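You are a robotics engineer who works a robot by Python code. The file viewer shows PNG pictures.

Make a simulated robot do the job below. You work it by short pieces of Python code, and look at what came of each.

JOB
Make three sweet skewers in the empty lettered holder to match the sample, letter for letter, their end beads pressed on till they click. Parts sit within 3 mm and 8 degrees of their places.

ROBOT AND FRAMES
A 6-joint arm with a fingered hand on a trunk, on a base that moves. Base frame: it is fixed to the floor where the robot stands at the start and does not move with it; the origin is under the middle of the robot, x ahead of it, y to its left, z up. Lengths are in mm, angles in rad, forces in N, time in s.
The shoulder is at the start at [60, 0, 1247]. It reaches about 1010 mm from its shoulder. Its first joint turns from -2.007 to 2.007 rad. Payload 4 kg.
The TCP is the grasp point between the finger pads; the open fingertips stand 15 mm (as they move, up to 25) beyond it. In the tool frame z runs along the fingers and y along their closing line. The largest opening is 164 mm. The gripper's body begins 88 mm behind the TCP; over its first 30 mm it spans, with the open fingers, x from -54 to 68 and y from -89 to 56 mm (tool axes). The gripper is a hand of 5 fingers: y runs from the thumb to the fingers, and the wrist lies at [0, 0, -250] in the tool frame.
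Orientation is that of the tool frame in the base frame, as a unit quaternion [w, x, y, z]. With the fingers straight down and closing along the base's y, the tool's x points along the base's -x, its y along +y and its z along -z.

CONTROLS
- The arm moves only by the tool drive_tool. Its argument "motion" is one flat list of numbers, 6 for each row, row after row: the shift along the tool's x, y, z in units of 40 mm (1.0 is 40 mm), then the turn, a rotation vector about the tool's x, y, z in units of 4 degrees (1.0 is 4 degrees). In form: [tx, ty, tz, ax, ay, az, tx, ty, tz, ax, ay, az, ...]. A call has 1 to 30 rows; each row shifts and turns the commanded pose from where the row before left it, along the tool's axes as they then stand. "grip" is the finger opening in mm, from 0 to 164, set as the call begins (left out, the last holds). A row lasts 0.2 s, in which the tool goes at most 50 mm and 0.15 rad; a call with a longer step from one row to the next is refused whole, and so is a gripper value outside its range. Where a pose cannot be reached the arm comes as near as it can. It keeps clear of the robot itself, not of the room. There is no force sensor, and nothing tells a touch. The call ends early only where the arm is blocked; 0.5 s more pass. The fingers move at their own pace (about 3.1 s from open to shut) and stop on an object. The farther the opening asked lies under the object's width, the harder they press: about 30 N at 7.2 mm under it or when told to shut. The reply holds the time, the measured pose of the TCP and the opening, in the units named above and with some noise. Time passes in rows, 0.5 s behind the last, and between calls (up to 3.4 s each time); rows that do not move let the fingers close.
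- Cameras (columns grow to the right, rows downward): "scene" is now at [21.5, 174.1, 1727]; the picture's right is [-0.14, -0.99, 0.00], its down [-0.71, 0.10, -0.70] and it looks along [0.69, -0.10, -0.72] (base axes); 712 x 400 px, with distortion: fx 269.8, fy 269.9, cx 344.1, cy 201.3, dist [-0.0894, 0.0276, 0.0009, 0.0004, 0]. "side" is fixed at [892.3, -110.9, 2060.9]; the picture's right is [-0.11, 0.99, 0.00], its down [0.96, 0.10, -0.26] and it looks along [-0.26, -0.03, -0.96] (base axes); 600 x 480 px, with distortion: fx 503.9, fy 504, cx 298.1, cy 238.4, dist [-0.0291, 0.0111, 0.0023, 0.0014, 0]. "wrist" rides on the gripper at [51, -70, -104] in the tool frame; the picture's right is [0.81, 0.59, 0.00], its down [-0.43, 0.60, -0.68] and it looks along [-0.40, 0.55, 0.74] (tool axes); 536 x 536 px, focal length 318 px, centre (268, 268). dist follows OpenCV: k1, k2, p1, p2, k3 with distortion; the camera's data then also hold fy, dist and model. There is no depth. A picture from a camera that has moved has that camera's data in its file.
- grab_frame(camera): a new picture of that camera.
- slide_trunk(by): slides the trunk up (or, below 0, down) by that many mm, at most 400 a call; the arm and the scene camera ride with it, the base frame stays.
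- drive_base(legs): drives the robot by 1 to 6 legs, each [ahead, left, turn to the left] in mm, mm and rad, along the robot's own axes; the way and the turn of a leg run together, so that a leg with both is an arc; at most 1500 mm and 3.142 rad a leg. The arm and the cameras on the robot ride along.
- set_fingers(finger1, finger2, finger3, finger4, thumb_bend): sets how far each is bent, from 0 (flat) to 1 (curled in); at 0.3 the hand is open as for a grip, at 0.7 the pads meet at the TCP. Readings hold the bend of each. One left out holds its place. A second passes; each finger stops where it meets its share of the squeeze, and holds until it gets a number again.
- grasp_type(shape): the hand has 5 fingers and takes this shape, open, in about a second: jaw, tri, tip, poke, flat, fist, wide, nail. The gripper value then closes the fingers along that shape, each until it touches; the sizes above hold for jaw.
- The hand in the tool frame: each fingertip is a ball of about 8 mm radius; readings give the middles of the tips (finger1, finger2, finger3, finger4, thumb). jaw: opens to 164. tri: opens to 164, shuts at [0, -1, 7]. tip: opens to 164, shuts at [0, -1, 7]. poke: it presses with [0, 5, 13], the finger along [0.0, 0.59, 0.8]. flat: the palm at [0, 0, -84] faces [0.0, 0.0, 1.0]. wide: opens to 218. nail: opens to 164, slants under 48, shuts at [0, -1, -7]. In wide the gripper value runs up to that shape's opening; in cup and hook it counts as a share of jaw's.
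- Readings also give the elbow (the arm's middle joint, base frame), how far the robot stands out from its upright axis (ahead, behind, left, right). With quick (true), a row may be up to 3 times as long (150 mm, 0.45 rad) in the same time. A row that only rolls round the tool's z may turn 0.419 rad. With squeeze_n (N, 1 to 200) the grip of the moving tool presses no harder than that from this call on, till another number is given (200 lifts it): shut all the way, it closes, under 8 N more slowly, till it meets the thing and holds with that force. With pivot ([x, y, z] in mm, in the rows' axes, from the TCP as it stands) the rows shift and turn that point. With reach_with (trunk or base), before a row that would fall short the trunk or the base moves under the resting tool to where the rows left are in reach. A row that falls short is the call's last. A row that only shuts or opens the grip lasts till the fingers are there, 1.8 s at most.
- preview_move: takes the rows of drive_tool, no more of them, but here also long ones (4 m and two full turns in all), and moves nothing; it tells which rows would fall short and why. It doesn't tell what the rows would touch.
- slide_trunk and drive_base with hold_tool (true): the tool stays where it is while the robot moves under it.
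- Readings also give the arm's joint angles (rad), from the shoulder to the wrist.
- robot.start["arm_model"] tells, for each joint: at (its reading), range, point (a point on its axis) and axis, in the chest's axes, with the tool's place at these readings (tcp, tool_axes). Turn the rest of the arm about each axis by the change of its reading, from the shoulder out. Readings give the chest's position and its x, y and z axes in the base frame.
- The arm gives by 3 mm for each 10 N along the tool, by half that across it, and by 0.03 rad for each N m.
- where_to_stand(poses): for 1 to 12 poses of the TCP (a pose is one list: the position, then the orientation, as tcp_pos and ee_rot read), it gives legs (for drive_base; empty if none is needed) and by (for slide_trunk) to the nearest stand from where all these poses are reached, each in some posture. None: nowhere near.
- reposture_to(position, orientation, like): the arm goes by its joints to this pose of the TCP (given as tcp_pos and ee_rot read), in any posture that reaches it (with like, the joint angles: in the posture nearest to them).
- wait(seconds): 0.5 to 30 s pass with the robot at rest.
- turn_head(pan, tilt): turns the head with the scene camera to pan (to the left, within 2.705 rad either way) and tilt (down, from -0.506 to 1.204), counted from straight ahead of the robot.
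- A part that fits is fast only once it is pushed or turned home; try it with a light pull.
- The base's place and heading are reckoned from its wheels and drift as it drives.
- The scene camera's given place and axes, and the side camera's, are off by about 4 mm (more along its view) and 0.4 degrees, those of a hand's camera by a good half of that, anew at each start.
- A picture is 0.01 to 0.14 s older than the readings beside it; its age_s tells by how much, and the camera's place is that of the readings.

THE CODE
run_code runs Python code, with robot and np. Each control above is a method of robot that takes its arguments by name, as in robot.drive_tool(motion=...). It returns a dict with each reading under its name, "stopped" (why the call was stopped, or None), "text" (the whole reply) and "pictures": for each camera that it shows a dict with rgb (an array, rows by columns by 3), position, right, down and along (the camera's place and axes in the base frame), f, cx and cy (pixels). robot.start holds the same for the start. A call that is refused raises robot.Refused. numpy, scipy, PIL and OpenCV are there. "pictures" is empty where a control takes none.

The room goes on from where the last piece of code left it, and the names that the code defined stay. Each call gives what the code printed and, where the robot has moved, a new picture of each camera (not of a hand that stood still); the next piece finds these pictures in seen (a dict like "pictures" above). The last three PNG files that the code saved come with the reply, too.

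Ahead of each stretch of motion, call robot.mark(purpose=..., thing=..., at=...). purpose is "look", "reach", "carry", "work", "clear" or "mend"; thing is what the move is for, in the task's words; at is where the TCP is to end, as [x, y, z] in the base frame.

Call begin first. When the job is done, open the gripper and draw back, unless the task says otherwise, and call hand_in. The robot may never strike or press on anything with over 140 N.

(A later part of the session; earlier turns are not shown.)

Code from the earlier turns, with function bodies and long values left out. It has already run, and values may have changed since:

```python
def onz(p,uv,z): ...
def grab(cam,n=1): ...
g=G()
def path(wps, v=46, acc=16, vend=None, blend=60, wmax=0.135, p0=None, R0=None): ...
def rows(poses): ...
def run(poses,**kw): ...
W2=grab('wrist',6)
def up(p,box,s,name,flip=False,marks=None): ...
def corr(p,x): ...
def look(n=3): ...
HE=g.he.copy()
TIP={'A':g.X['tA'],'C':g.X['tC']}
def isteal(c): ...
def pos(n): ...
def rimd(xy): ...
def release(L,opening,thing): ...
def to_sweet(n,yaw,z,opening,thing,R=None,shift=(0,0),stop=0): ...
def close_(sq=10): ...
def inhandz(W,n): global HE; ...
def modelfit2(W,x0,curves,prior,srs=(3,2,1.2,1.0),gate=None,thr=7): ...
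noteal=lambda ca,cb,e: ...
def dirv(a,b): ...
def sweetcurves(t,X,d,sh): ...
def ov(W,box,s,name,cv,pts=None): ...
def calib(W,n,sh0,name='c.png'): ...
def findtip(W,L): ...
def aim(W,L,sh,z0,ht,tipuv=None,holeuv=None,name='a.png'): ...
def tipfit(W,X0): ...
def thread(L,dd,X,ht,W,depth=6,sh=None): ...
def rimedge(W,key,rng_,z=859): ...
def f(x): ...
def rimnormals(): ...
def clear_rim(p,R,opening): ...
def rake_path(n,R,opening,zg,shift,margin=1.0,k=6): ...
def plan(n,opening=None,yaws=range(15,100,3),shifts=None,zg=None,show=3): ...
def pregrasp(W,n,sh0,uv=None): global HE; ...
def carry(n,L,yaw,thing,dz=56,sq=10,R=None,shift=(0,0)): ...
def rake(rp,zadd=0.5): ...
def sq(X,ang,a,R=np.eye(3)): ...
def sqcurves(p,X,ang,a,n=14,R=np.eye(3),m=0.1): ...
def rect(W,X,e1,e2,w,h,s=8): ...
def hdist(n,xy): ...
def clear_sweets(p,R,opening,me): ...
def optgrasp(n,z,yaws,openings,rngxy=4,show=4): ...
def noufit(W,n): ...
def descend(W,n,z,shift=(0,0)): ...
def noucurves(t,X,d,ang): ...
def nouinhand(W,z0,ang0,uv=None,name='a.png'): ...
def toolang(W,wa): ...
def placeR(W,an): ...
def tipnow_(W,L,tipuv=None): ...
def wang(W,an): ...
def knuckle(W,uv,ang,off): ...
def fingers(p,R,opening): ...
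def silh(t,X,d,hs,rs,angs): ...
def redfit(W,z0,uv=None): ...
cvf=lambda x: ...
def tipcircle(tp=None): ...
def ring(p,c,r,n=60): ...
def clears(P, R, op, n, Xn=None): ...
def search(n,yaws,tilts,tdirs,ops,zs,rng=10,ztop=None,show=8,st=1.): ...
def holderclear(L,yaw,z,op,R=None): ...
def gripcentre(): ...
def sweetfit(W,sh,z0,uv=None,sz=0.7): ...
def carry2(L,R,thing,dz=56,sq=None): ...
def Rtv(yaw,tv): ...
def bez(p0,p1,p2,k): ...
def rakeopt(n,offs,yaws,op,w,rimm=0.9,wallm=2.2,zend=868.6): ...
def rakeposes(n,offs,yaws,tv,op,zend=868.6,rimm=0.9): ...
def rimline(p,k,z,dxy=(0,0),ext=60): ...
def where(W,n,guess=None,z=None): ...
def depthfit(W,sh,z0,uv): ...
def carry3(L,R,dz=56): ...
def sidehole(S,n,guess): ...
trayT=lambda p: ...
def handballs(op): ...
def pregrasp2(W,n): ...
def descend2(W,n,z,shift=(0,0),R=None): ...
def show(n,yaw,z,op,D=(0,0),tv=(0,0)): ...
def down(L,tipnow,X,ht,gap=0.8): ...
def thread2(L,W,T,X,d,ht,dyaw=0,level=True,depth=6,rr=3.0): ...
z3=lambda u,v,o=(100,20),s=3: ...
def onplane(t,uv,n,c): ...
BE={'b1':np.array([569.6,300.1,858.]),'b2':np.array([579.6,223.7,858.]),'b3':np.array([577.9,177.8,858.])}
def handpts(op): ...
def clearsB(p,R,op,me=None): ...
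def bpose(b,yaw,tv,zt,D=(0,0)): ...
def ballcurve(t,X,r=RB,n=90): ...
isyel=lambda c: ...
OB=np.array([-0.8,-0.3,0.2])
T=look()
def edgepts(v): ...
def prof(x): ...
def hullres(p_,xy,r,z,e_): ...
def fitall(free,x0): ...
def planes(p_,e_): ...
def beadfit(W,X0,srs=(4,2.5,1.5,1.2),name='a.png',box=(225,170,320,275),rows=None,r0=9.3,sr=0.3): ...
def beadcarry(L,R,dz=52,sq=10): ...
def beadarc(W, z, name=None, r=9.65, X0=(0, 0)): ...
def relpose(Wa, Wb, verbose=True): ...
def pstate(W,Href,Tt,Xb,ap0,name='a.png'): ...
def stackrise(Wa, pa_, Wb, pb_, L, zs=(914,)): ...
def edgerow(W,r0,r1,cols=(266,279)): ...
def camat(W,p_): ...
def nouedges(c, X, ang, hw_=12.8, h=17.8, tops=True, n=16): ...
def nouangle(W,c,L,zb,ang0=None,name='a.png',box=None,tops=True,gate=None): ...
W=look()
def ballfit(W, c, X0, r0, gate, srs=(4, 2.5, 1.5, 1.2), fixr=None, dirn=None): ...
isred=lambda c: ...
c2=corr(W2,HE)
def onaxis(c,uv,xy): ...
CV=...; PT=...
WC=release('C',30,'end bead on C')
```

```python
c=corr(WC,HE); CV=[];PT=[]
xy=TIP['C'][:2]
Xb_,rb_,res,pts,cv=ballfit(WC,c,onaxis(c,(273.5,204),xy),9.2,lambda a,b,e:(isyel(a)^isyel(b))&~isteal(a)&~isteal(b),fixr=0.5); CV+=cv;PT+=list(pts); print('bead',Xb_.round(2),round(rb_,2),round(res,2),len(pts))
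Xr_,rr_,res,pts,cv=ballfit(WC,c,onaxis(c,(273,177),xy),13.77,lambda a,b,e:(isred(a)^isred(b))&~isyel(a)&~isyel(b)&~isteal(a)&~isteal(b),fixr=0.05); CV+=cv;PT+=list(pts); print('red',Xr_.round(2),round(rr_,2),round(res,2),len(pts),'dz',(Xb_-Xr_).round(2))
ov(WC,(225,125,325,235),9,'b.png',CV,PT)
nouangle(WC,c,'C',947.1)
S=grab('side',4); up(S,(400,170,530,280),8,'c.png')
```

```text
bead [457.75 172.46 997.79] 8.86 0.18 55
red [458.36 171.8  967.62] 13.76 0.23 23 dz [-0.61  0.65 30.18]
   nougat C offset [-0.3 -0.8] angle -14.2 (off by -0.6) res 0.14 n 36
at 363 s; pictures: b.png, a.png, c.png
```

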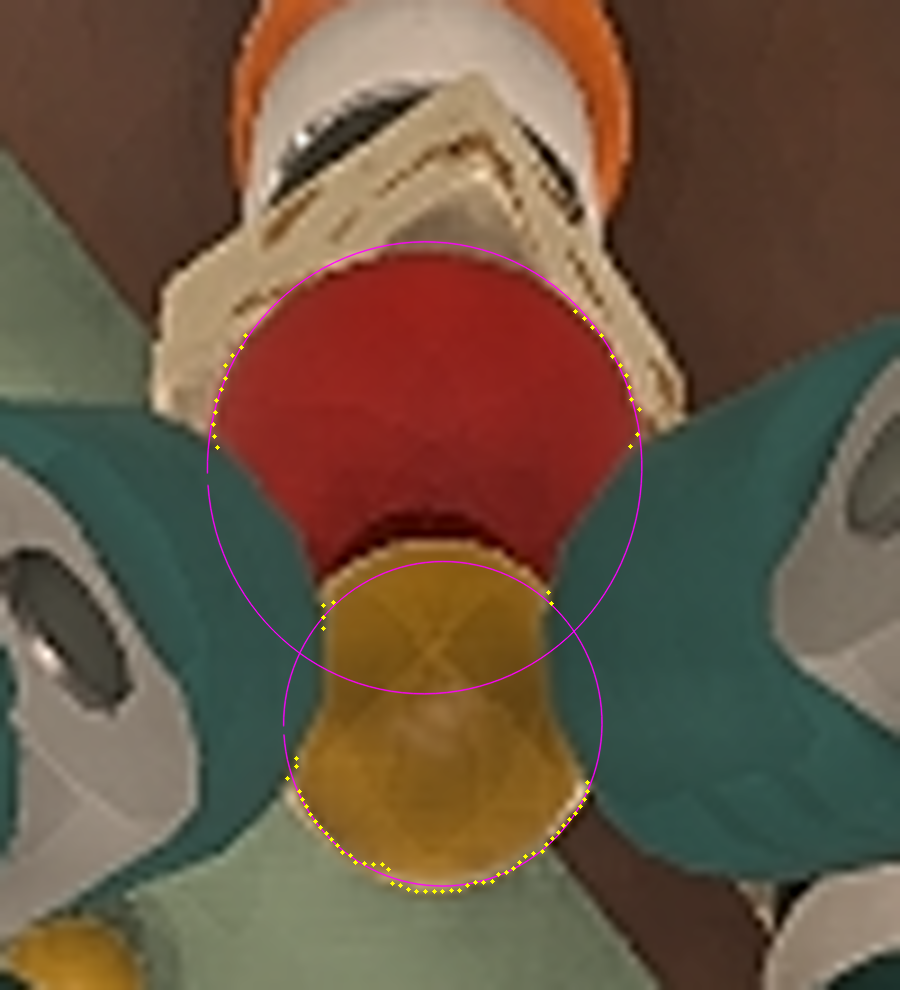

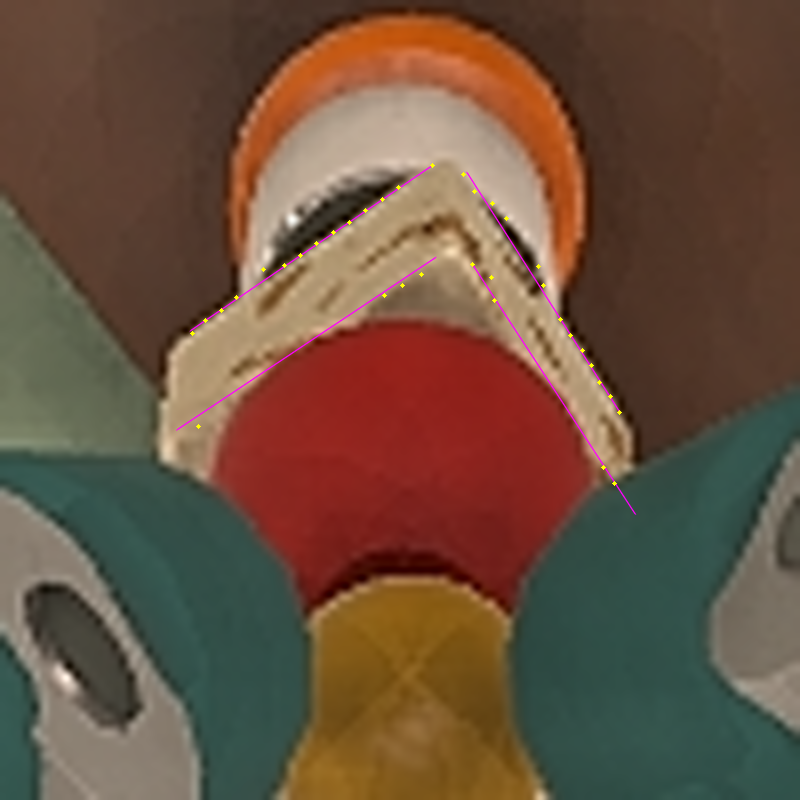

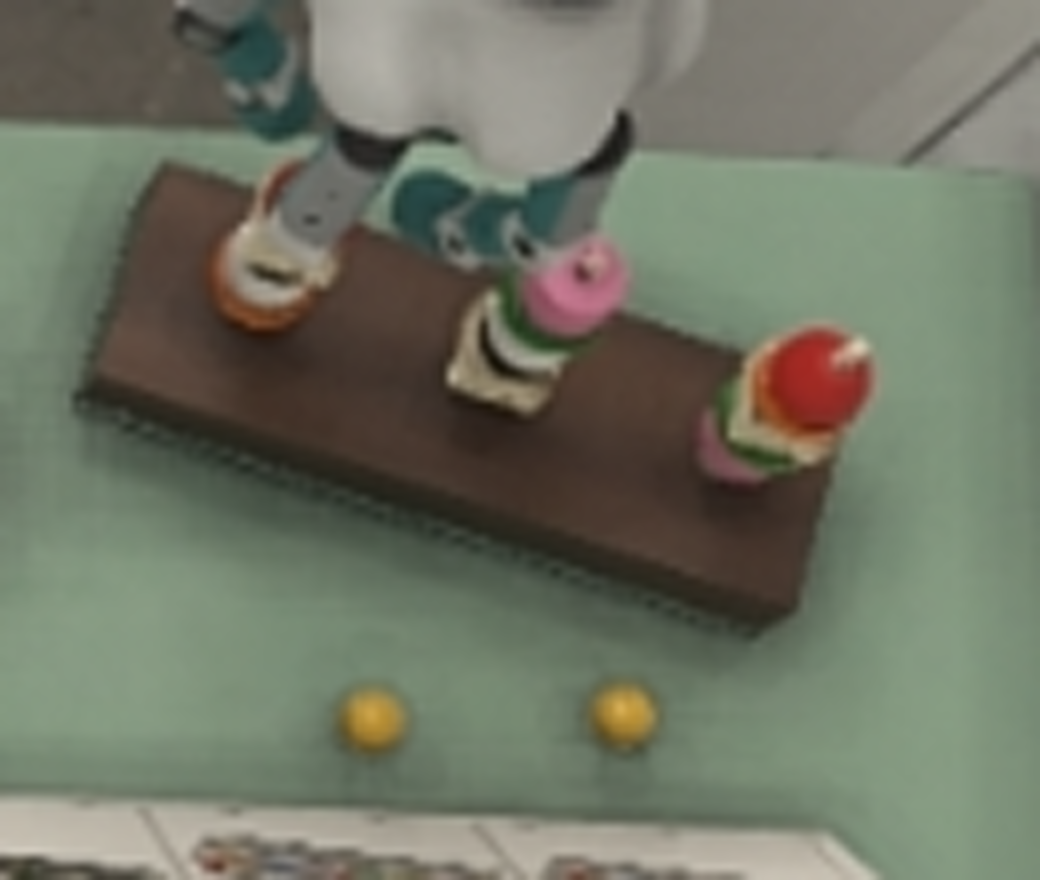

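```python
for b,yaws,tvs in [('b2',(76,),[(0,0),(3,0),(5,0),(7,0)]),('b1',(76,85,94),[(-1.5,0),(0,0),(2,0)])]:
    for yaw in yaws:
        for tv in tvs:
            for op in (22,25,28):
                p,R=bpose(b,yaw,tv,8.6); print(b,yaw,tv,op,p.round(1),clearsB(p,R,op,b))
for i,(cp,cR,r) in enumerate(g.log[-16:]): print(i,cp.round(1),r['time'],r['tcp_pos'],r['finger_gap'],np.round(np.linalg.norm(np.array(r['fingertips'])[:,:2],axis=1),1),np.array(r['fingertips'])[:,2])
```

```text
b2 76 (0, 0) 22 [579.1 223.7 867.2] {'sheet': -0.7, 'holder': 17.6, 'skewer': 18.0, 'beads': 28.6, 'me': 2.2, 'table': 0.4}
b2 76 (0, 0) 25 [579.1 223.7 867.2] {'sheet': -1.7, 'holder': 16.5, 'skewer': 18.0, 'beads': 27.5, 'me': 3.7, 'table': 0.4}
b2 76 (0, 0) 28 [579.1 223.7 867.2] {'sheet': -2.8, 'holder': 15.4, 'skewer': 18.0, 'beads': 26.3, 'me': 5.2, 'table': 0.4}
b2 76 (3, 0) 22 [578.6 223.7 867.2] {'sheet': 0.9, 'holder': 14.8, 'skewer': 12.3, 'beads': 28.4, 'me': 2.2, 'table': -0.6}
b2 76 (3, 0) 25 [578.6 223.7 867.2] {'sheet': -0.1, 'holder': 13.7, 'skewer': 12.3, 'beads': 27.3, 'me': 3.7, 'table': -0.7}
b2 76 (3, 0) 28 [578.6 223.7 867.2] {'sheet': -1.1, 'holder': 12.6, 'skewer': 12.3, 'beads': 26.1, 'me': 5.2, 'table': -0.8}
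b2 76 (5, 0) 22 [578.4 223.7 867.2] {'sheet': 2.0, 'holder': 12.6, 'skewer': 8.5, 'beads': 28.2, 'me': 2.2, 'table': -1.3}
b2 76 (5, 0) 25 [578.4 223.7 867.2] {'sheet': 1.0, 'holder': 11.6, 'skewer': 8.5, 'beads': 27.1, 'me': 3.7, 'table': -1.4}
b2 76 (5, 0) 28 [578.4 223.7 867.2] {'sheet': 0.0, 'holder': 10.6, 'skewer': 8.5, 'beads': 26.0, 'me': 5.2, 'table': -1.5}
b2 76 (7, 0) 22 [578.1 223.7 867.1] {'sheet': 3.1, 'holder': 10.5, 'skewer': 4.9, 'beads': 28.1, 'me': 2.2, 'table': -1.9}
b2 76 (7, 0) 25 [578.1 223.7 867.1] {'sheet': 2.1, 'holder': 9.5, 'skewer': 4.9, 'beads': 27.0, 'me': 3.7, 'table': -2.1}
b2 76 (7, 0) 28 [578.1 223.7 867.1] {'sheet': 1.2, 'holder': 8.4, 'skewer': 4.9, 'beads': 25.8, 'me': 5.2, 'table': -2.3}
b1 76 (-1.5, 0) 22 [569.6 300.1 867.2] {'sheet': 2.8, 'holder': -5.0, 'skewer': -4.7, 'beads': 30.6, 'me': 2.2, 'table': -0.0}
b1 76 (-1.5, 0) 25 [569.6 300.1 867.2] {'sheet': 1.7, 'holder': -5.9, 'skewer': -4.7, 'beads': 29.5, 'me': 3.7, 'table': -0.1}
b1 76 (-1.5, 0) 28 [569.6 300.1 867.2] {'sheet': 0.6, 'holder': -6.5, 'skewer': -4.7, 'beads': 28.4, 'me': 5.2, 'table': -0.1}
b1 76 (0, 0) 22 [569.4 300.1 867.2] {'sheet': 3.6, 'holder': -6.2, 'skewer': -7.6, 'beads': 30.7, 'me': 2.2, 'table': 0.4}
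b1 76 (0, 0) 25 [569.4 300.1 867.2] {'sheet': 2.5, 'holder': -7.2, 'skewer': -7.6, 'beads': 29.6, 'me': 3.7, 'table': 0.4}
b1 76 (0, 0) 28 [569.4 300.1 867.2] {'sheet': 1.4, 'holder': -7.8, 'skewer': -7.6, 'beads': 28.5, 'me': 5.2, 'table': 0.4}
b1 76 (2, 0) 22 [569.1 300.1 867.2] {'sheet': 4.6, 'holder': -7.7, 'skewer': -11.5, 'beads': 30.8, 'me': 2.2, 'table': -0.3}
b1 76 (2, 0) 25 [569.1 300.1 867.2] {'sheet': 3.6, 'holder': -8.9, 'skewer': -11.5, 'beads': 29.7, 'me': 3.7, 'table': -0.3}
b1 76 (2, 0) 28 [569.1 300.1 867.2] {'sheet': 2.5, 'holder': -9.4, 'skewer': -11.5, 'beads': 28.6, 'me': 5.2, 'table': -0.4}
b1 85 (-1.5, 0) 22 [569.6 300.1 867.2] {'sheet': 0.3, 'holder': -3.0, 'skewer': 6.2, 'beads': 27.9, 'me': 2.2, 'table': -0.1}
b1 85 (-1.5, 0) 25 [569.6 300.1 867.2] {'sheet': -0.9, 'holder': -4.1, 'skewer': 6.2, 'beads': 26.7, 'me': 3.7, 'table': -0.1}
b1 85 (-1.5, 0) 28 [569.6 300.1 867.2] {'sheet': -2.1, 'holder': -5.1, 'skewer': 6.2, 'beads': 25.5, 'me': 5.2, 'table': -0.1}
b1 85 (0, 0) 22 [569.4 300.1 867.2] {'sheet': 1.1, 'holder': -4.1, 'skewer': 3.3, 'beads': 28.0, 'me': 2.2, 'table': 0.4}
b1 85 (0, 0) 25 [569.4 300.1 867.2] {'sheet': -0.1, 'holder': -5.3, 'skewer': 3.3, 'beads': 26.8, 'me': 3.7, 'table': 0.4}
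b1 85 (0, 0) 28 [569.4 300.1 867.2] {'sheet': -1.2, 'holder': -6.3, 'skewer': 3.3, 'beads': 25.6, 'me': 5.2, 'table': 0.4}
b1 85 (2, 0) 22 [569.1 300.1 867.2] {'sheet': 2.2, 'holder': -5.4, 'skewer': -0.4, 'beads': 28.2, 'me': 2.2, 'table': -0.2}
b1 85 (2, 0) 25 [569.1 300.1 867.2] {'sheet': 1.1, 'holder': -6.6, 'skewer': -0.4, 'beads': 27.0, 'me': 3.7, 'table': -0.3}
b1 85 (2, 0) 28 [569.1 300.1 867.2] {'sheet': -0.1, 'holder': -7.9, 'skewer': -0.4, 'beads': 25.8, 'me': 5.2, 'table': -0.3}
b1 94 (-1.5, 0) 22 [569.6 300.1 867.2] {'sheet': -1.5, 'holder': -0.1, 'skewer': 13.7, 'beads': 26.5, 'me': 2.2, 'table': -0.1}
b1 94 (-1.5, 0) 25 [569.6 300.1 867.2] {'sheet': -2.8, 'holder': -1.1, 'skewer': 13.7, 'beads': 25.3, 'me': 3.7, 'table': -0.1}
b1 94 (-1.5, 0) 28 [569.6 300.1 867.2] {'sheet': -4.0, 'holder': -2.2, 'skewer': 13.7, 'beads': 24.1, 'me': 5.2, 'table': -0.2}
b1 94 (0, 0) 22 [569.4 300.1 867.2] {'sheet': -0.7, 'holder': -1.0, 'skewer': 10.3, 'beads': 26.7, 'me': 2.2, 'table': 0.4}
b1 94 (0, 0) 25 [569.4 300.1 867.2] {'sheet': -1.9, 'holder': -2.1, 'skewer': 10.3, 'beads': 25.4, 'me': 3.7, 'table': 0.4}
b1 94 (0, 0) 28 [569.4 300.1 867.2] {'sheet': -3.2, 'holder': -3.2, 'skewer': 10.3, 'beads': 24.2, 'me': 5.2, 'table': 0.4}
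b1 94 (2, 0) 22 [569.1 300.1 867.2] {'sheet': 0.4, 'holder': -2.2, 'skewer': 5.8, 'beads': 26.8, 'me': 2.2, 'table': -0.2}
b1 94 (2, 0) 25 [569.1 300.1 867.2] {'sheet': -0.8, 'holder': -3.3, 'skewer': 5.8, 'beads': 25.6, 'me': 3.7, 'table': -0.3}
b1 94 (2, 0) 28 [569.1 300.1 867.2] {'sheet': -2.0, 'holder': -4.5, 'skewer': 5.8, 'beads': 24.3, 'me': 5.2, 'table': -0.3}
0 [ 492.4  316.9 1008.2] 338.4 [492.0, 317.7, 1009.8] 22.7 [19.  19.2 19.7 20.  18.3] [8.1 6.  6.3 5.9 5.9]
1 [492.6 317.  979. ] 339.5 [491.2, 317.2, 980.5] 22.7 [19.  19.2 19.7 20.  18.3] [8.1 6.  6.3 5.9 5.9]
2 [ 492.6  317.  1034. ] 341.8 [492.7, 317.5, 1034.7] 37.2 [26.6 25.6 25.4 27.4 24.9] [7.  7.2 6.3 6.2 5.4]
3 [578.7 178.1 885.3] 344.5 [578.1, 176.9, 885.1] 33.1 [23.7 25.1 23.6 23.9 23.1] [5.6 7.1 6.4 6.4 7.6]
4 [577.5 178.3 869.4] 345.8 [576.6, 178.1, 869.9] 23.7 [15.4 13.9 13.1 15.3 16.1] [4.7 4.9 3.8 3.7 4.1]
5 [577.5 178.3 869.4] 346.4 [576.5, 177.9, 869.6] 28.2 [21.1 22.6 22.4 22.8 22.2] [6.1 6.3 5.3 6.5 6.3]
6 [577.4 177.  866.4] 347.1 [576.9, 176.6, 866.8] 28.3 [21.9 22.5 22.4 22.8 22.2] [5.7 7.2 5.3 6.5 6.3]
7 [577.4 177.  865.7] 348.7 [576.1, 176.6, 867.7] 12.3 [13.1 15.  15.  15.  14.6] [6.7 6.2 6.2 7.4 6.7]
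8 [ 458.3  172.4 1050.2] 351.3 [457.2, 171.8, 1050.7] 13.4 [13.1 15.  15.6 13.7 13.3] [6.7 6.2 5.8 6.  6.8]
9 [ 458.1  170.8 1010. ] 352.9 [456.3, 171.4, 1009.9] 13.4 [13.1 15.  15.6 13.7 13.3] [6.7 6.2 5.8 6.  6.8]
10 [ 458.1  170.8 1002.5] 354.4 [457.5, 169.7, 1003.7] 14.3 [12.3 15.1 14.8 13.3 12.1] [4.5 5.6 4.8 6.1 4.9]
11 [458.1 170.8 997.5] 355.7 [455.9, 171.1, 1003.9] 14.3 [12.3 15.  14.8 13.1 12.1] [4.5 6.3 4.8 5.3 4.9]
12 [458.1 170.8 993.3] 357.1 [457.3, 172.1, 1001.2] 14.4 [13.2 14.2 14.8 12.4 11.4] [5.5 6.2 4.9 4.8 4.6]
13 [ 458.1  170.8 1007.5] 358.5 [457.6, 170.6, 1008.4] 14.2 [11.6 14.  15.7 11.6 11.4] [4.2 5.2 5.1 5.  4.6]
14 [ 458.1  170.8 1000.8] 360.3 [458.0, 170.9, 1003.9] 13.6 [12.7 16.  16.6 12.5 12.5] [5.  7.1 5.8 6.3 5.3]
15 [ 458.1  170.8 1034. ] 362.8 [458.2, 172.1, 1035.1] 29.7 [22.7 23.6 23.1 22.9 22.7] [6.4 7.1 7.3 6.  7. ]
at 363 s; pictures: none, as the robot has not moved
```

```python
for i,(cp,cR,r) in list(enumerate(g.log[-16:]))[2:9]: print(i,cp.round(1),r['time'],r['finger_gap'],r['bend'],r['fingertips'])
print(g.log[-12][2]['text'])
# all log entries where the gap reading and the tips disagree
for i,(cp,cR,r) in enumerate(g.log):
    if r['shape']=='jaw':
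        rr=np.linalg.norm(np.array(r['fingertips'])[:,:2],axis=1).mean()
        if abs(2*rr-16-r['finger_gap'])>4: print(i,r['time'],cp.round(1),r['finger_gap'],round(2*rr-16,1),np.array(r['fingertips'])[:,2].mean().round(1))
```

```text
2 [ 492.6  317.  1034. ] 341.8 37.2 [0.61, 0.61, 0.61, 0.61, 0.61] [[25.4, -7.8, 7.0], [14.7, 20.9, 7.2], [-14.8, 20.7, 6.3], [-26.1, -8.2, 6.2], [-0.2, -24.9, 5.4]]
3 [578.7 178.1 885.3] 344.5 33.1 [0.62, 0.62, 0.62, 0.62, 0.62] [[23.0, -5.9, 5.6], [14.3, 20.6, 7.1], [-14.0, 19.0, 6.4], [-23.1, -6.1, 6.4], [0.5, -23.1, 7.6]]
4 [577.5 178.3 869.4] 345.8 23.7 [0.68, 0.69, 0.69, 0.68, 0.64] [[14.5, -5.2, 4.7], [8.3, 11.2, 4.9], [-7.4, 10.8, 3.8], [-14.4, -5.1, 3.7], [-0.5, -16.1, 4.1]]
5 [577.5 178.3 869.4] 346.4 28.2 [0.64, 0.63, 0.63, 0.63, 0.63] [[20.0, -6.6, 6.1], [12.7, 18.7, 6.3], [-12.7, 18.5, 5.3], [-21.7, -7.1, 6.5], [-0.1, -22.2, 6.3]]
6 [577.4 177.  866.4] 347.1 28.3 [0.63, 0.63, 0.63, 0.63, 0.63] [[20.8, -6.8, 5.7], [13.3, 18.1, 7.2], [-12.7, 18.5, 5.3], [-21.7, -7.1, 6.5], [-0.1, -22.2, 6.3]]
7 [577.4 177.  865.7] 348.7 12.3 [0.67, 0.67, 0.67, 0.67, 0.67] [[12.7, -3.2, 6.7], [8.5, 12.4, 6.2], [-9.3, 11.8, 6.2], [-14.1, -5.0, 7.4], [-0.1, -14.6, 6.7]]
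8 [ 458.3  172.4 1050.2] 351.3 13.4 [0.68, 0.67, 0.67, 0.67, 0.67] [[12.7, -3.2, 6.7], [8.5, 12.4, 6.2], [-9.5, 12.4, 5.8], [-13.0, -4.2, 6.0], [0.6, -13.3, 6.8]]
time: 345.8
tcp_pos: [576.6, 178.1, 869.9]
ee_rot: [-0.001, 0.122, 0.992, 0.002]
finger_gap: 23.7
shape: jaw
bend: [0.68, 0.69, 0.69, 0.68, 0.64]
fingertips: [[14.5, -5.2, 4.7], [8.3, 11.2, 4.9], [-7.4, 10.8, 3.8], [-14.4, -5.1, 3.7], [-0.5, -16.1, 4.1]]
joint angles: [-0.555, 0.873, 0.0, 1.707, 0.007, 0.559, -0.279]
elbow: [453.3, -40.6, 1447.5]
joints allow a turn about the tool's z of: [3.142, -2.618]
trunk travel left (down, up): [-775.0, 215.0]
robot x, y, heading: [254.8, -326.6, 0.497]
stands out: [586.0, 339.0, 351.0, 308.0]
chest position: [255.2, -323.1, 1246.4]
chest axes: [[0.878, 0.4786, -0.0016], [-0.4786, 0.878, -0.002], [0.0004, 0.0025, 1.0]]
head pan, tilt: [-0.14, 0.799]
37 78.7 [ 909.5 -482.1  870.8] 16.7 22.7 8.0
138 345.8 [577.5 178.3 869.4] 23.7 13.5 4.2
147 358.5 [ 458.1  170.8 1007.5] 14.2 9.7 4.8
at 363 s; pictures: none, as the robot has not moved
```

```python
pg,Rg=bpose('b2',76,(4.5,0),10.2); print(pg,clearsB(pg,Rg,25,'b2'))
ph=pg+[0,0,14.5]; pc=ph-OB
wps=[(np.array([530,205,1046.]),None,50),(np.array([584,223.7,1010.]),Rg,45),(np.array([582,224,930.]),Rg,30),(pc,Rg)]
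ps=path(wps,v=40,acc=12,vend=8)
for p_,R_ in ps: print(p_.round(1),clearsB(p_+OB,R_,27 if p_[2]>1000 else 25,'b2'))
print(robot.preview_move(motion=rows(ps))['text'][:300])
```

```text
[578.3   223.7   868.769] {'sheet': 1.6, 'holder': 12.9, 'skewer': 9.3, 'beads': 27.9, 'me': 3.8, 'table': 0.4}
[ 463.7  173.5 1034.9] {'sheet': 184.2, 'holder': 135.5, 'skewer': 14.7, 'beads': 50.0, 'me': 183.4, 'table': 168.3}
[ 479.4  180.9 1037.6] {'sheet': 171.8, 'holder': 137.9, 'skewer': 17.1, 'beads': 50.0, 'me': 177.1, 'table': 170.7}
[ 505.4  193.1 1040.6] {'sheet': 150.6, 'holder': 140.7, 'skewer': 23.0, 'beads': 50.0, 'me': 168.9, 'table': 173.5}
[ 540.   208.  1036.3] {'sheet': 118.5, 'holder': 136.5, 'skewer': 38.8, 'beads': 50.0, 'me': 156.3, 'table': 168.6}
[ 570.3  219.  1015.7] {'sheet': 82.1, 'holder': 121.3, 'skewer': 39.8, 'beads': 50.0, 'me': 134.5, 'table': 147.5}
[582.8 223.7 979.8] {'sheet': 54.1, 'holder': 93.5, 'skewer': 31.7, 'beads': 50.0, 'me': 97.2, 'table': 111.7}
[582.3 223.9 945.4] {'sheet': 37.3, 'holder': 65.3, 'skewer': 29.8, 'beads': 50.0, 'me': 63.4, 'table': 77.2}
[581.2 224.  918.5] {'sheet': 24.8, 'holder': 43.5, 'skewer': 13.7, 'beads': 50.0, 'me': 37.9, 'table': 50.3}
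[580.1 224.  899.2] {'sheet': 16.1, 'holder': 29.9, 'skewer': 10.3, 'beads': 46.0, 'me': 20.8, 'table': 31.0}
[579.4 224.  887.4] {'sheet': 10.8, 'holder': 23.1, 'skewer': 9.6, 'beads': 37.8, 'me': 11.9, 'table': 19.2}
[579.1 224.  883.1] {'sheet': 8.9, 'holder': 20.6, 'skewer': 9.3, 'beads': 35.2, 'me': 9.3, 'table': 14.9}
every row is in reach
fingertips at the last pose, as now bent (base frame): [[556.0, 223.0, 876.0], [570.0, 246.0, 877.0], [597.0, 239.0, 879.0], [599.0, 212.0, 880.0], [573.0, 202.0, 877.0]]
at 363 s; pictures: scene, wrist, side
```

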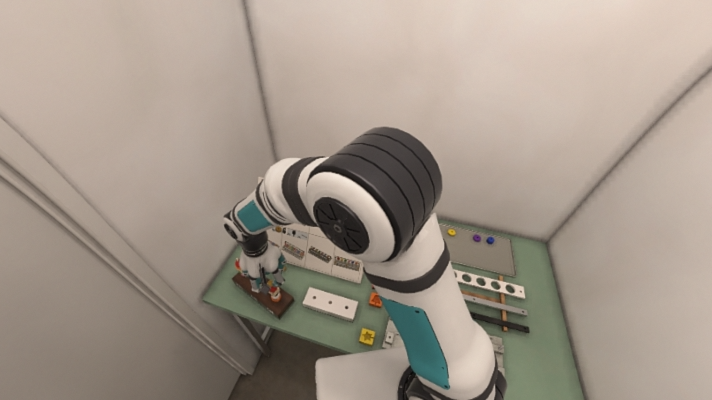

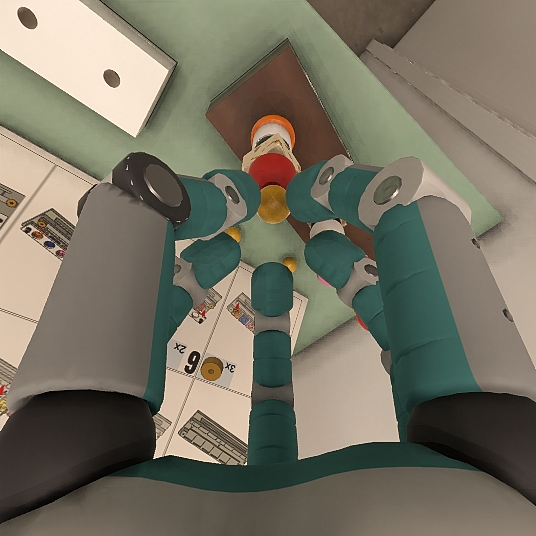

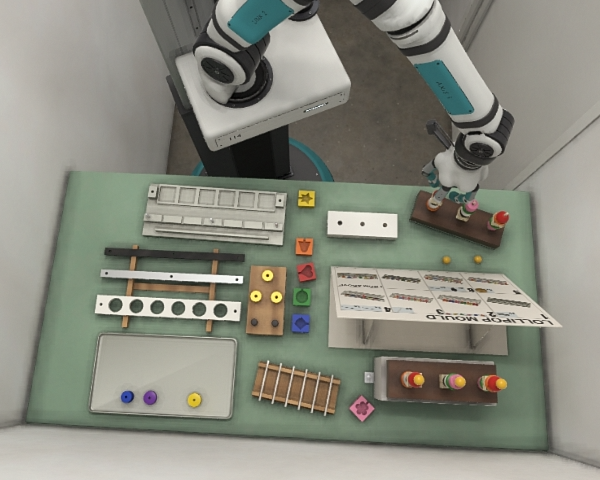

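```python
robot.mark(purpose='reach',thing='end bead for B',at=[float(v) for v in pg])
r=run(ps,grip=25.5,squeeze_n=7)
Wh=look(); X0=Wh['tR'].T@(BE['b2']-Wh['tp']); print('expected in tool',X0.round(2))
Xh=beadfit(Wh,X0,box=(225,160,320,265)); print(beadarc(Wh,X0[2],'b.png',X0=Xh[:2])); print(tipcircle())
```

```text
t 365.3 stop None tcp [577.8 223.1 882. ] err [-1.3   -0.9   -1.069] rot err deg [ 0.133 -0.132 -0.245] gap 26.0 q [-0.623, 0.902, 0.0, 1.597, -0.127, 0.606, -0.098] chest z 1246.1
  tips [[20.2, -6.1, 6.7], [11.3, 16.7, 6.0], [-12.5, 15.8, 6.1], [-18.7, -6.1, 5.5], [0.0, -20.9, 6.0]]
  cam-derived tcp [577.27 222.71 884.23] minus cmd [-1.83 -1.29  1.16] rot [ 0.08 -0.13 -0.23]
expected in tool [ 0.59  0.63 24.56]
   bead in tool [ 2.2  -1.52] 24.6 r 9.46 res 0.19 n 39
(array([ 2.063, -1.581, 24.563]), array([274.21 , 233.378]))
(array([ 0.552, -0.356, 20.408]), array([ 0.062, -0.249,  0.361, -0.317,  0.144]))
at 365 s; pictures: scene, wrist, side, a.png, b.png
```

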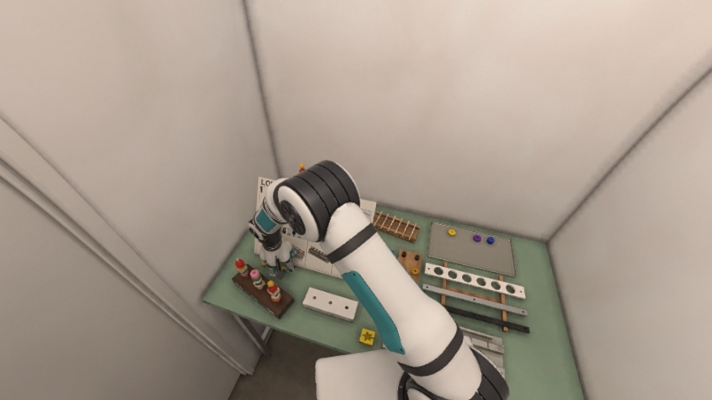

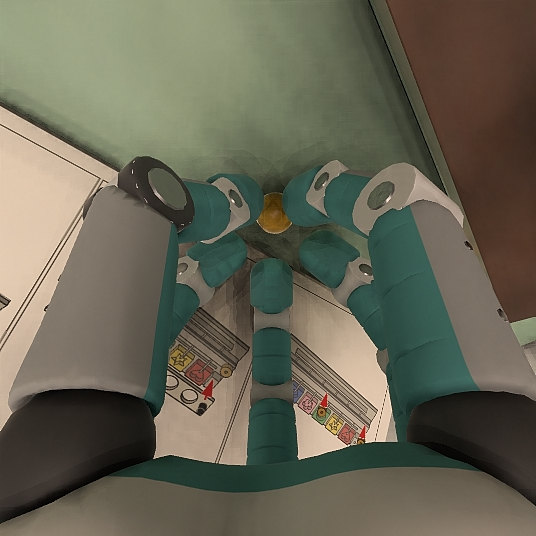

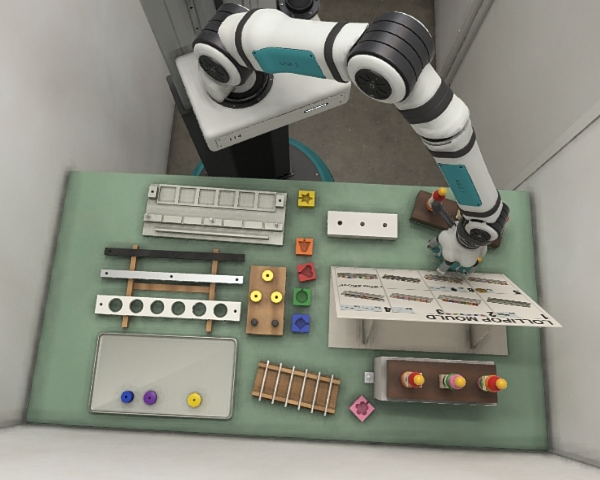

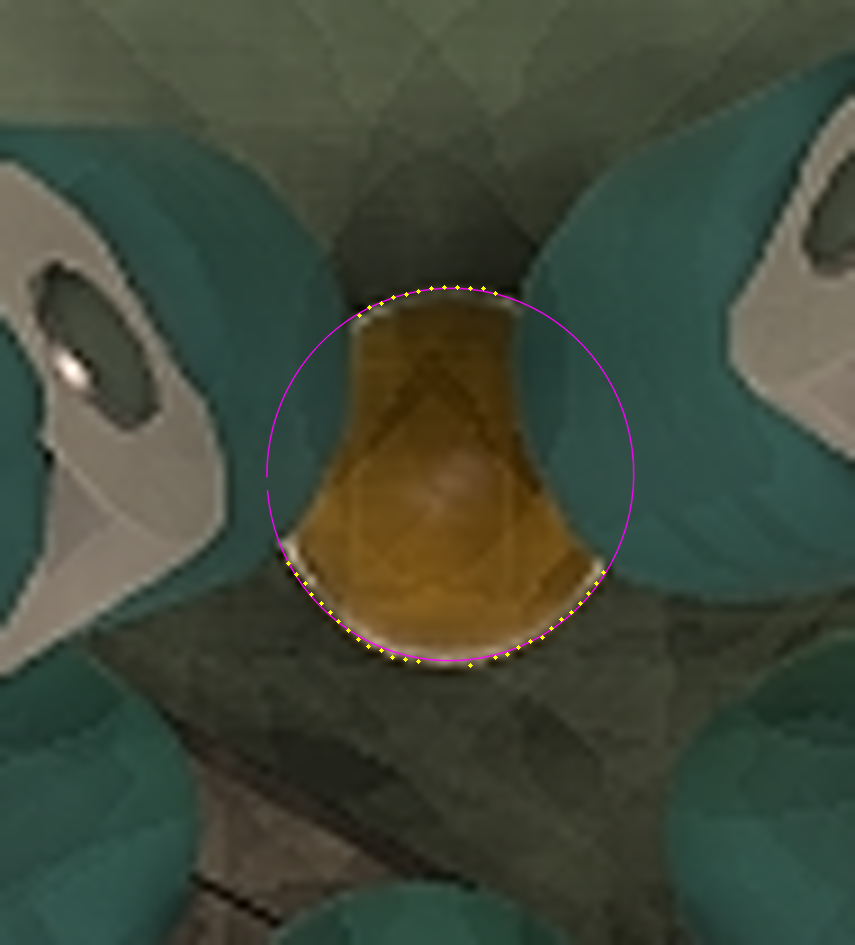

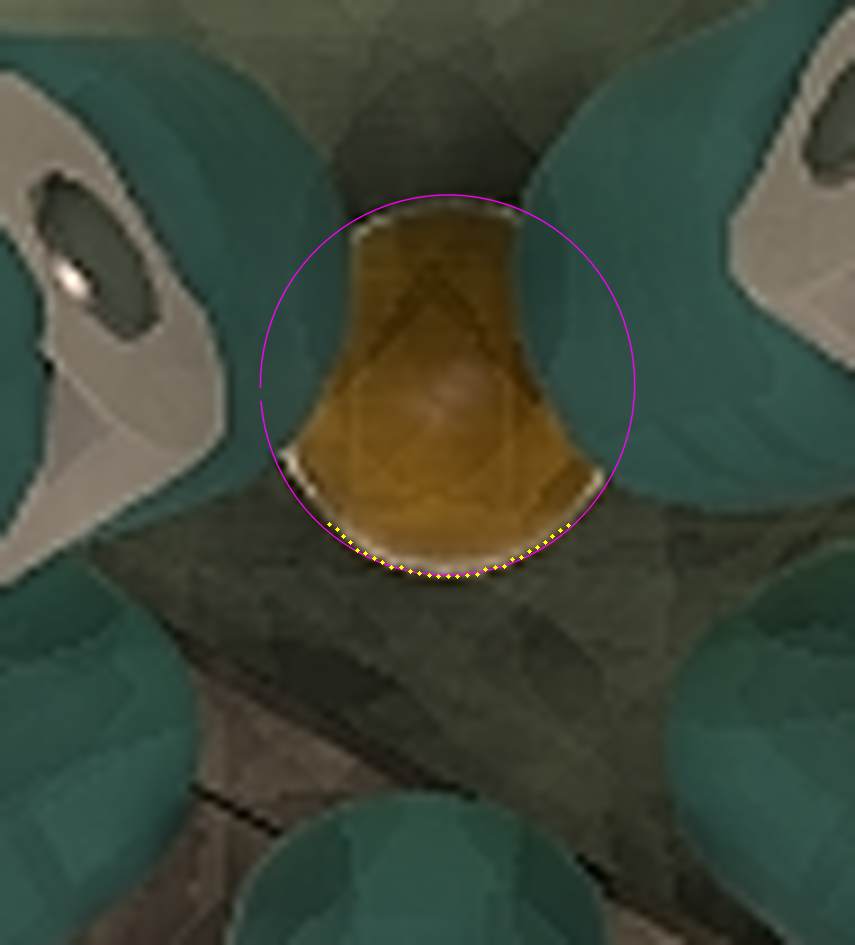

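```python
for k,v in list(globals().items()):
    if isinstance(v,dict) and 'tp' in v and 'rgb' in v and v['tp'][1]>100: print(k,v['tp'].round(1),np.degrees(np.arctan2(v['tR'][1,1],v['tR'][0,1])).round(0))
rs=[robot.grab_frame(camera='wrist') for i in range(1)]; print(rs[0].keys()); print(rs[0].get('tcp_pos'),rs[0]['pictures']['wrist']['position'],Wh['position'])
S=grab('side',4); up(S,(400,190,530,300),8,'c.png')
```

```text
W2 [ 796.8  108.9 1168.1] 62.0
Wp [ 796.8  108.9 1168.1] 62.0
c2 [ 796.8  108.9 1168.1] 62.0
Wc [575.8 177.  867.1] 76.0
c [ 457.2  171.2 1034.9] 78.0
W7 [489.8 319.6 987.7] 57.0
W8 [490.8 317.7 979.2] 57.0
W9 [488.5 317.8 968.6] 57.0
Wc2 [ 796.8  108.9 1168.1] 62.0
W [ 457.2  171.1 1003.8] 78.0
W11 [472.3 245.1 985.2] 57.0
W12 [470.5 244.9 974.8] 57.0
Wj [471.3 247.3 959.1] 57.0
W13 [471.1 243.3 963.2] 57.0
W14 [469.9 240.9 964. ] 56.0
W15 [ 470.2  242.9 1033.4] 56.0
W17 [455.7 171.9 970.9] 57.0
W18 [454.4 170.5 963.8] 57.0
Wk [455.2 172.6 961.9] 57.0
W19 [453.1 170.8 963.6] 57.0
W20 [ 452.4  170.9 1033.2] 57.0
T2 [576.7 177.5 870.9] 76.0
T3 [576.5 177.3 870.5] 76.0
T4 [576.8 176.8 867.8] 76.0
H1_ [ 458.1  171.6 1044. ] 57.0
H2_ [ 457.8  172.8 1009.6] 57.0
H3_ [458.1 174.  923.3] 57.0
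Wr [ 493.   317.9 1035.1] 42.0
H4_ [ 456.4  171.9 1054.5] 57.0
Wd [491.5 317.  980.7] 42.0
Hh [ 456.7  171.4 1051.2] 76.0
T [577.8 176.6 885.5] 75.0
Wo [ 456.6  171.1 1034.1] 57.0
W_ [ 457.2  171.1 1003.8] 78.0
po [ 456.6  171.1 1034.1] 57.0
W1_ [ 456.1  170.8 1010.5] 76.0
W2_ [ 456.8  170.1 1004.7] 76.0
W3_ [ 456.2  171.1 1004. ] 76.0
W4_ [ 456.9  171.7 1002.5] 76.0
W5_ [ 456.5  170.1 1008.3] 76.0
W6_ [ 457.2  171.1 1003.8] 78.0
WC [ 457.2  171.2 1034.9] 78.0
Wh [577.5 222.9 883.1] 76.0
dict_keys(['stopped', 'text', 'taken', 'pictures'])
None [503.1 166.8 983. ] [503.36  166.959 981.86 ]
at 365 s; pictures: c.png
```

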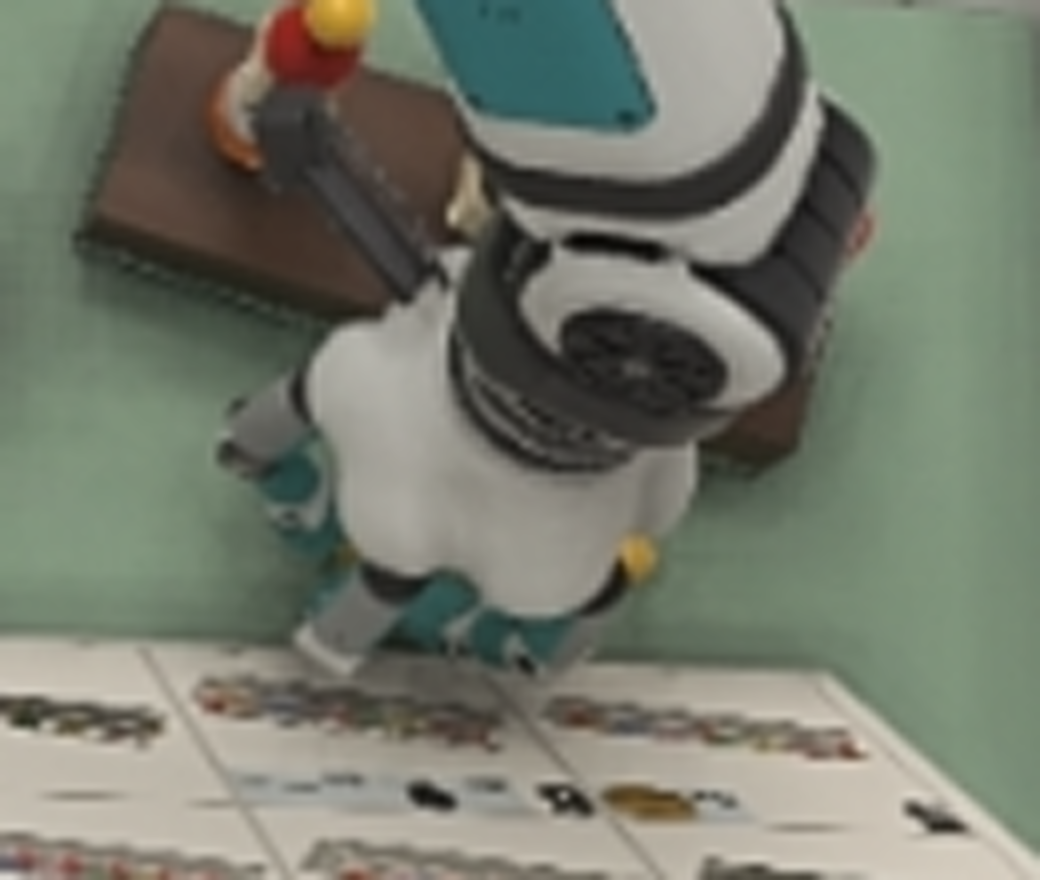

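```python
for nm in ['T','T3','T4']:
    V=globals()[nm]; X0_=V['tR'].T@(BE['b3']-V['tp']); print(nm,'expected',X0_.round(2)); x=beadfit(V,X0_,box=(225,160,320,265),name=nm+'.png',sr=1); print('  world',(V['tp']+V['tR']@x).round(2))
x=beadfit(Wh,X0,box=(225,160,320,265),sr=1); print('  world',(Wh['tp']+Wh['tR']@x).round(2))
for nm in ['T','T3','T4']:
    try: p_=relpose(globals()[nm],Wh)
    except Exception as e: print(e)
up(T,(0,0,536,536),2,'b.png'); up(Wh,(0,0,536,536),2,'c.png')
```

```text
T expected [ 1.06  0.94 26.93]
   bead in tool [ 1.12 -0.16] 26.9 r 9.38 res 0.21 n 78
  world [576.56 176.75 858.6 ]
T3 expected [-0.26  0.5  11.94]
   bead in tool [-0.47 -1.2 ] 11.9 r 9.36 res 0.33 n 85
  world [576.7  176.09 858.6 ]
T4 expected [0.09 0.95 9.22]
   bead in tool [ 0.13 -0.5 ] 9.2 r 9.31 res 0.35 n 85
  world [576.52 176.41 858.6 ]
   bead in tool [ 2.21 -1.52] 24.6 r 9.47 res 0.18 n 42
  world [577.02 222.01 858.43]
   picture tcp [495.8  130.03 933.04] minus cmd [-83.3  -93.97  49.97] sd [10.34 11.6   6.32] n 8 res 2.55
   picture tcp [581.79 216.3  879.15] minus cmd [ 2.69 -7.7  -3.92] sd [11515777.68 12993742.31  7813258.88] n 1 res 0.00
code162:19: RuntimeWarning: invalid value encountered in sqrt
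  sd=np.sqrt(np.diag(np.linalg.inv(s.jac.T@s.jac)))[:3]
   picture tcp [588.21 192.73 862.61] minus cmd [  9.11 -31.27 -20.46] sd [nan nan nan] n 1 res 0.00
at 365 s; pictures: a.png, b.png, c.png
```

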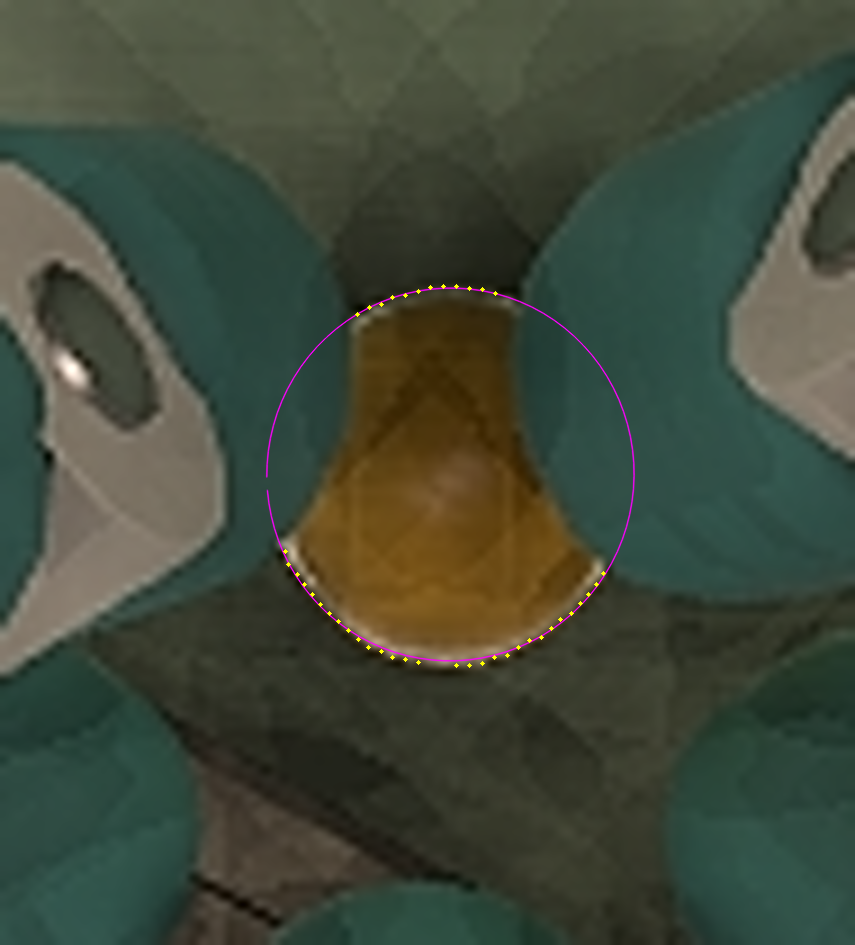

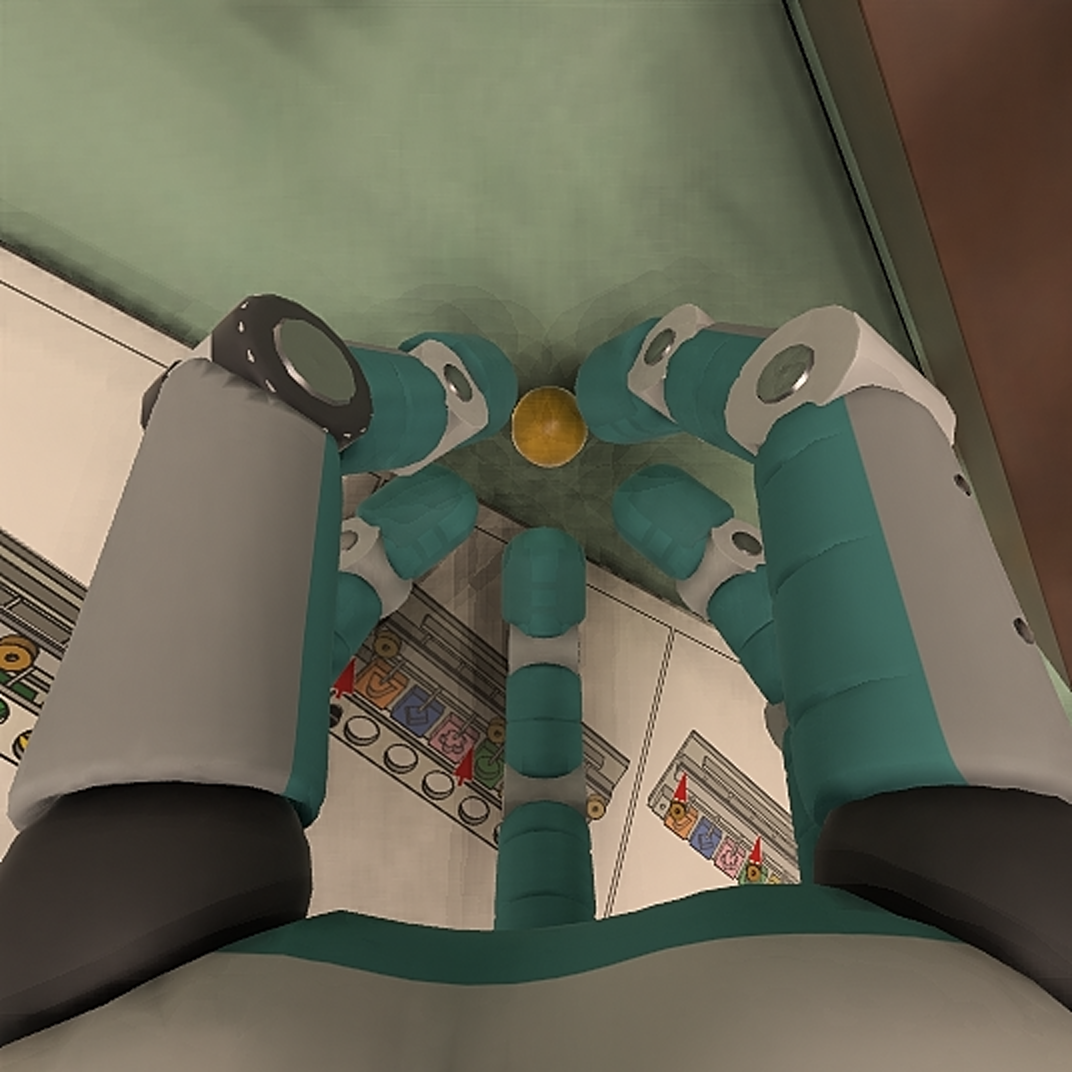

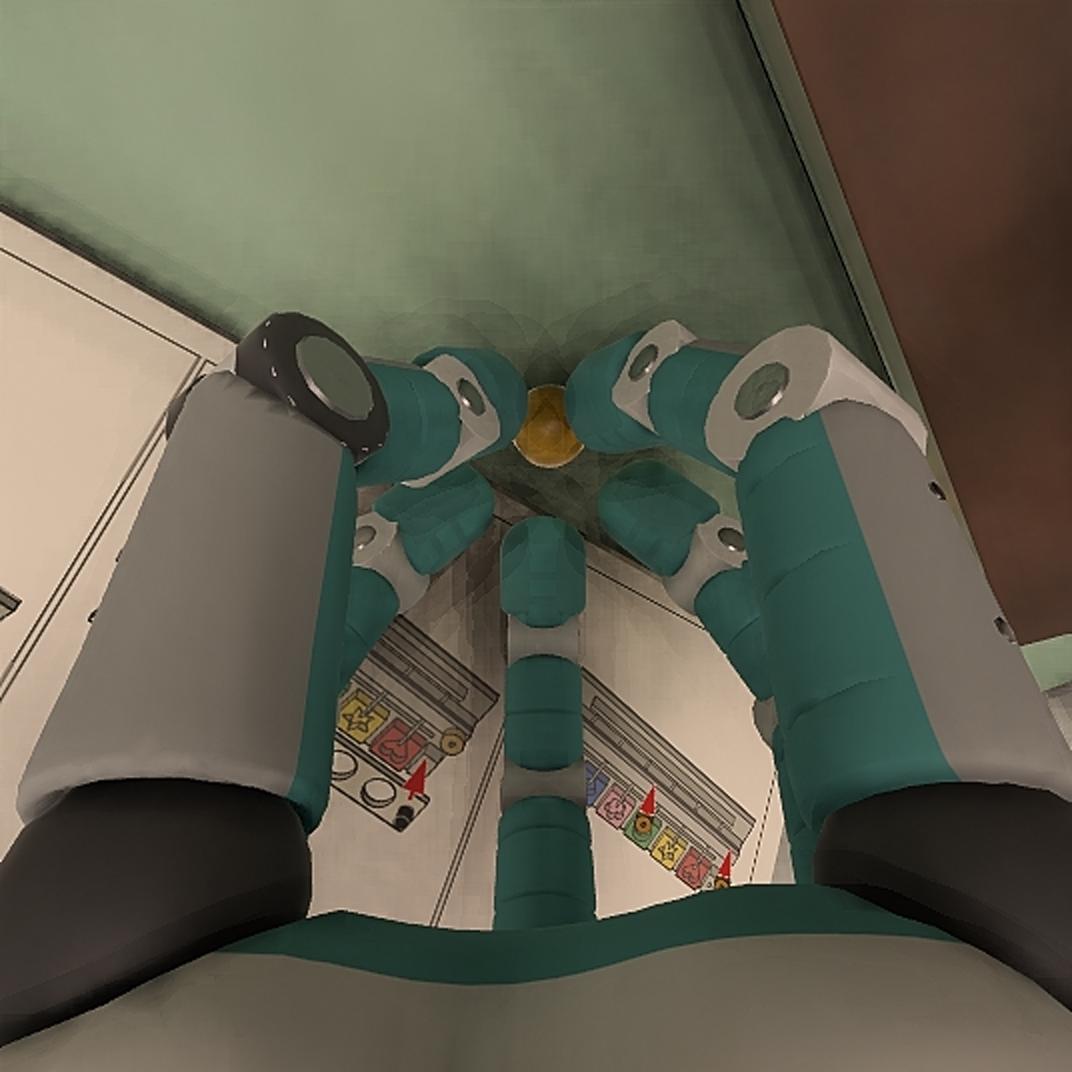

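```python
pc=np.array([578.05,223.3,868.0])
r=run(path([(np.r_[pc[:2],876.],Rg,4),(pc,Rg)],v=8,acc=5,vend=3))
Wg=look(); X0=Wg['tR'].T@(np.array([577.3,222.3,858.6])-Wg['tp']); print('expected in tool',X0.round(2))
Xg=beadfit(Wg,X0); print(tipcircle())
```

```text
t 366.4 stop None tcp [578.8 222.4 869.5] err [ 0.75 -0.9   1.5 ] rot err deg [ 0.133 -0.132 -0.245] gap 26.0 q [-0.625, 0.934, 0.0, 1.585, -0.131, 0.585, -0.091] chest z 1246.1
  tips [[20.2, -6.1, 6.7], [11.3, 16.7, 6.0], [-12.5, 15.8, 6.1], [-18.7, -6.1, 5.5], [0.0, -20.9, 6.0]]
  cam-derived tcp [576.75 223.24 868.8 ] minus cmd [-1.3  -0.06  0.8 ] rot [ 0.23 -0.23 -0.25]
expected in tool [ 1.16 -0.86 10.47]
   bead in tool [-0.48 -0.38] 10.5 r 9.35 res 0.33 n 79
(array([ 0.552, -0.356, 20.408]), array([ 0.062, -0.249,  0.361, -0.317,  0.144]))
at 366 s; pictures: scene, wrist, side, a.png
```

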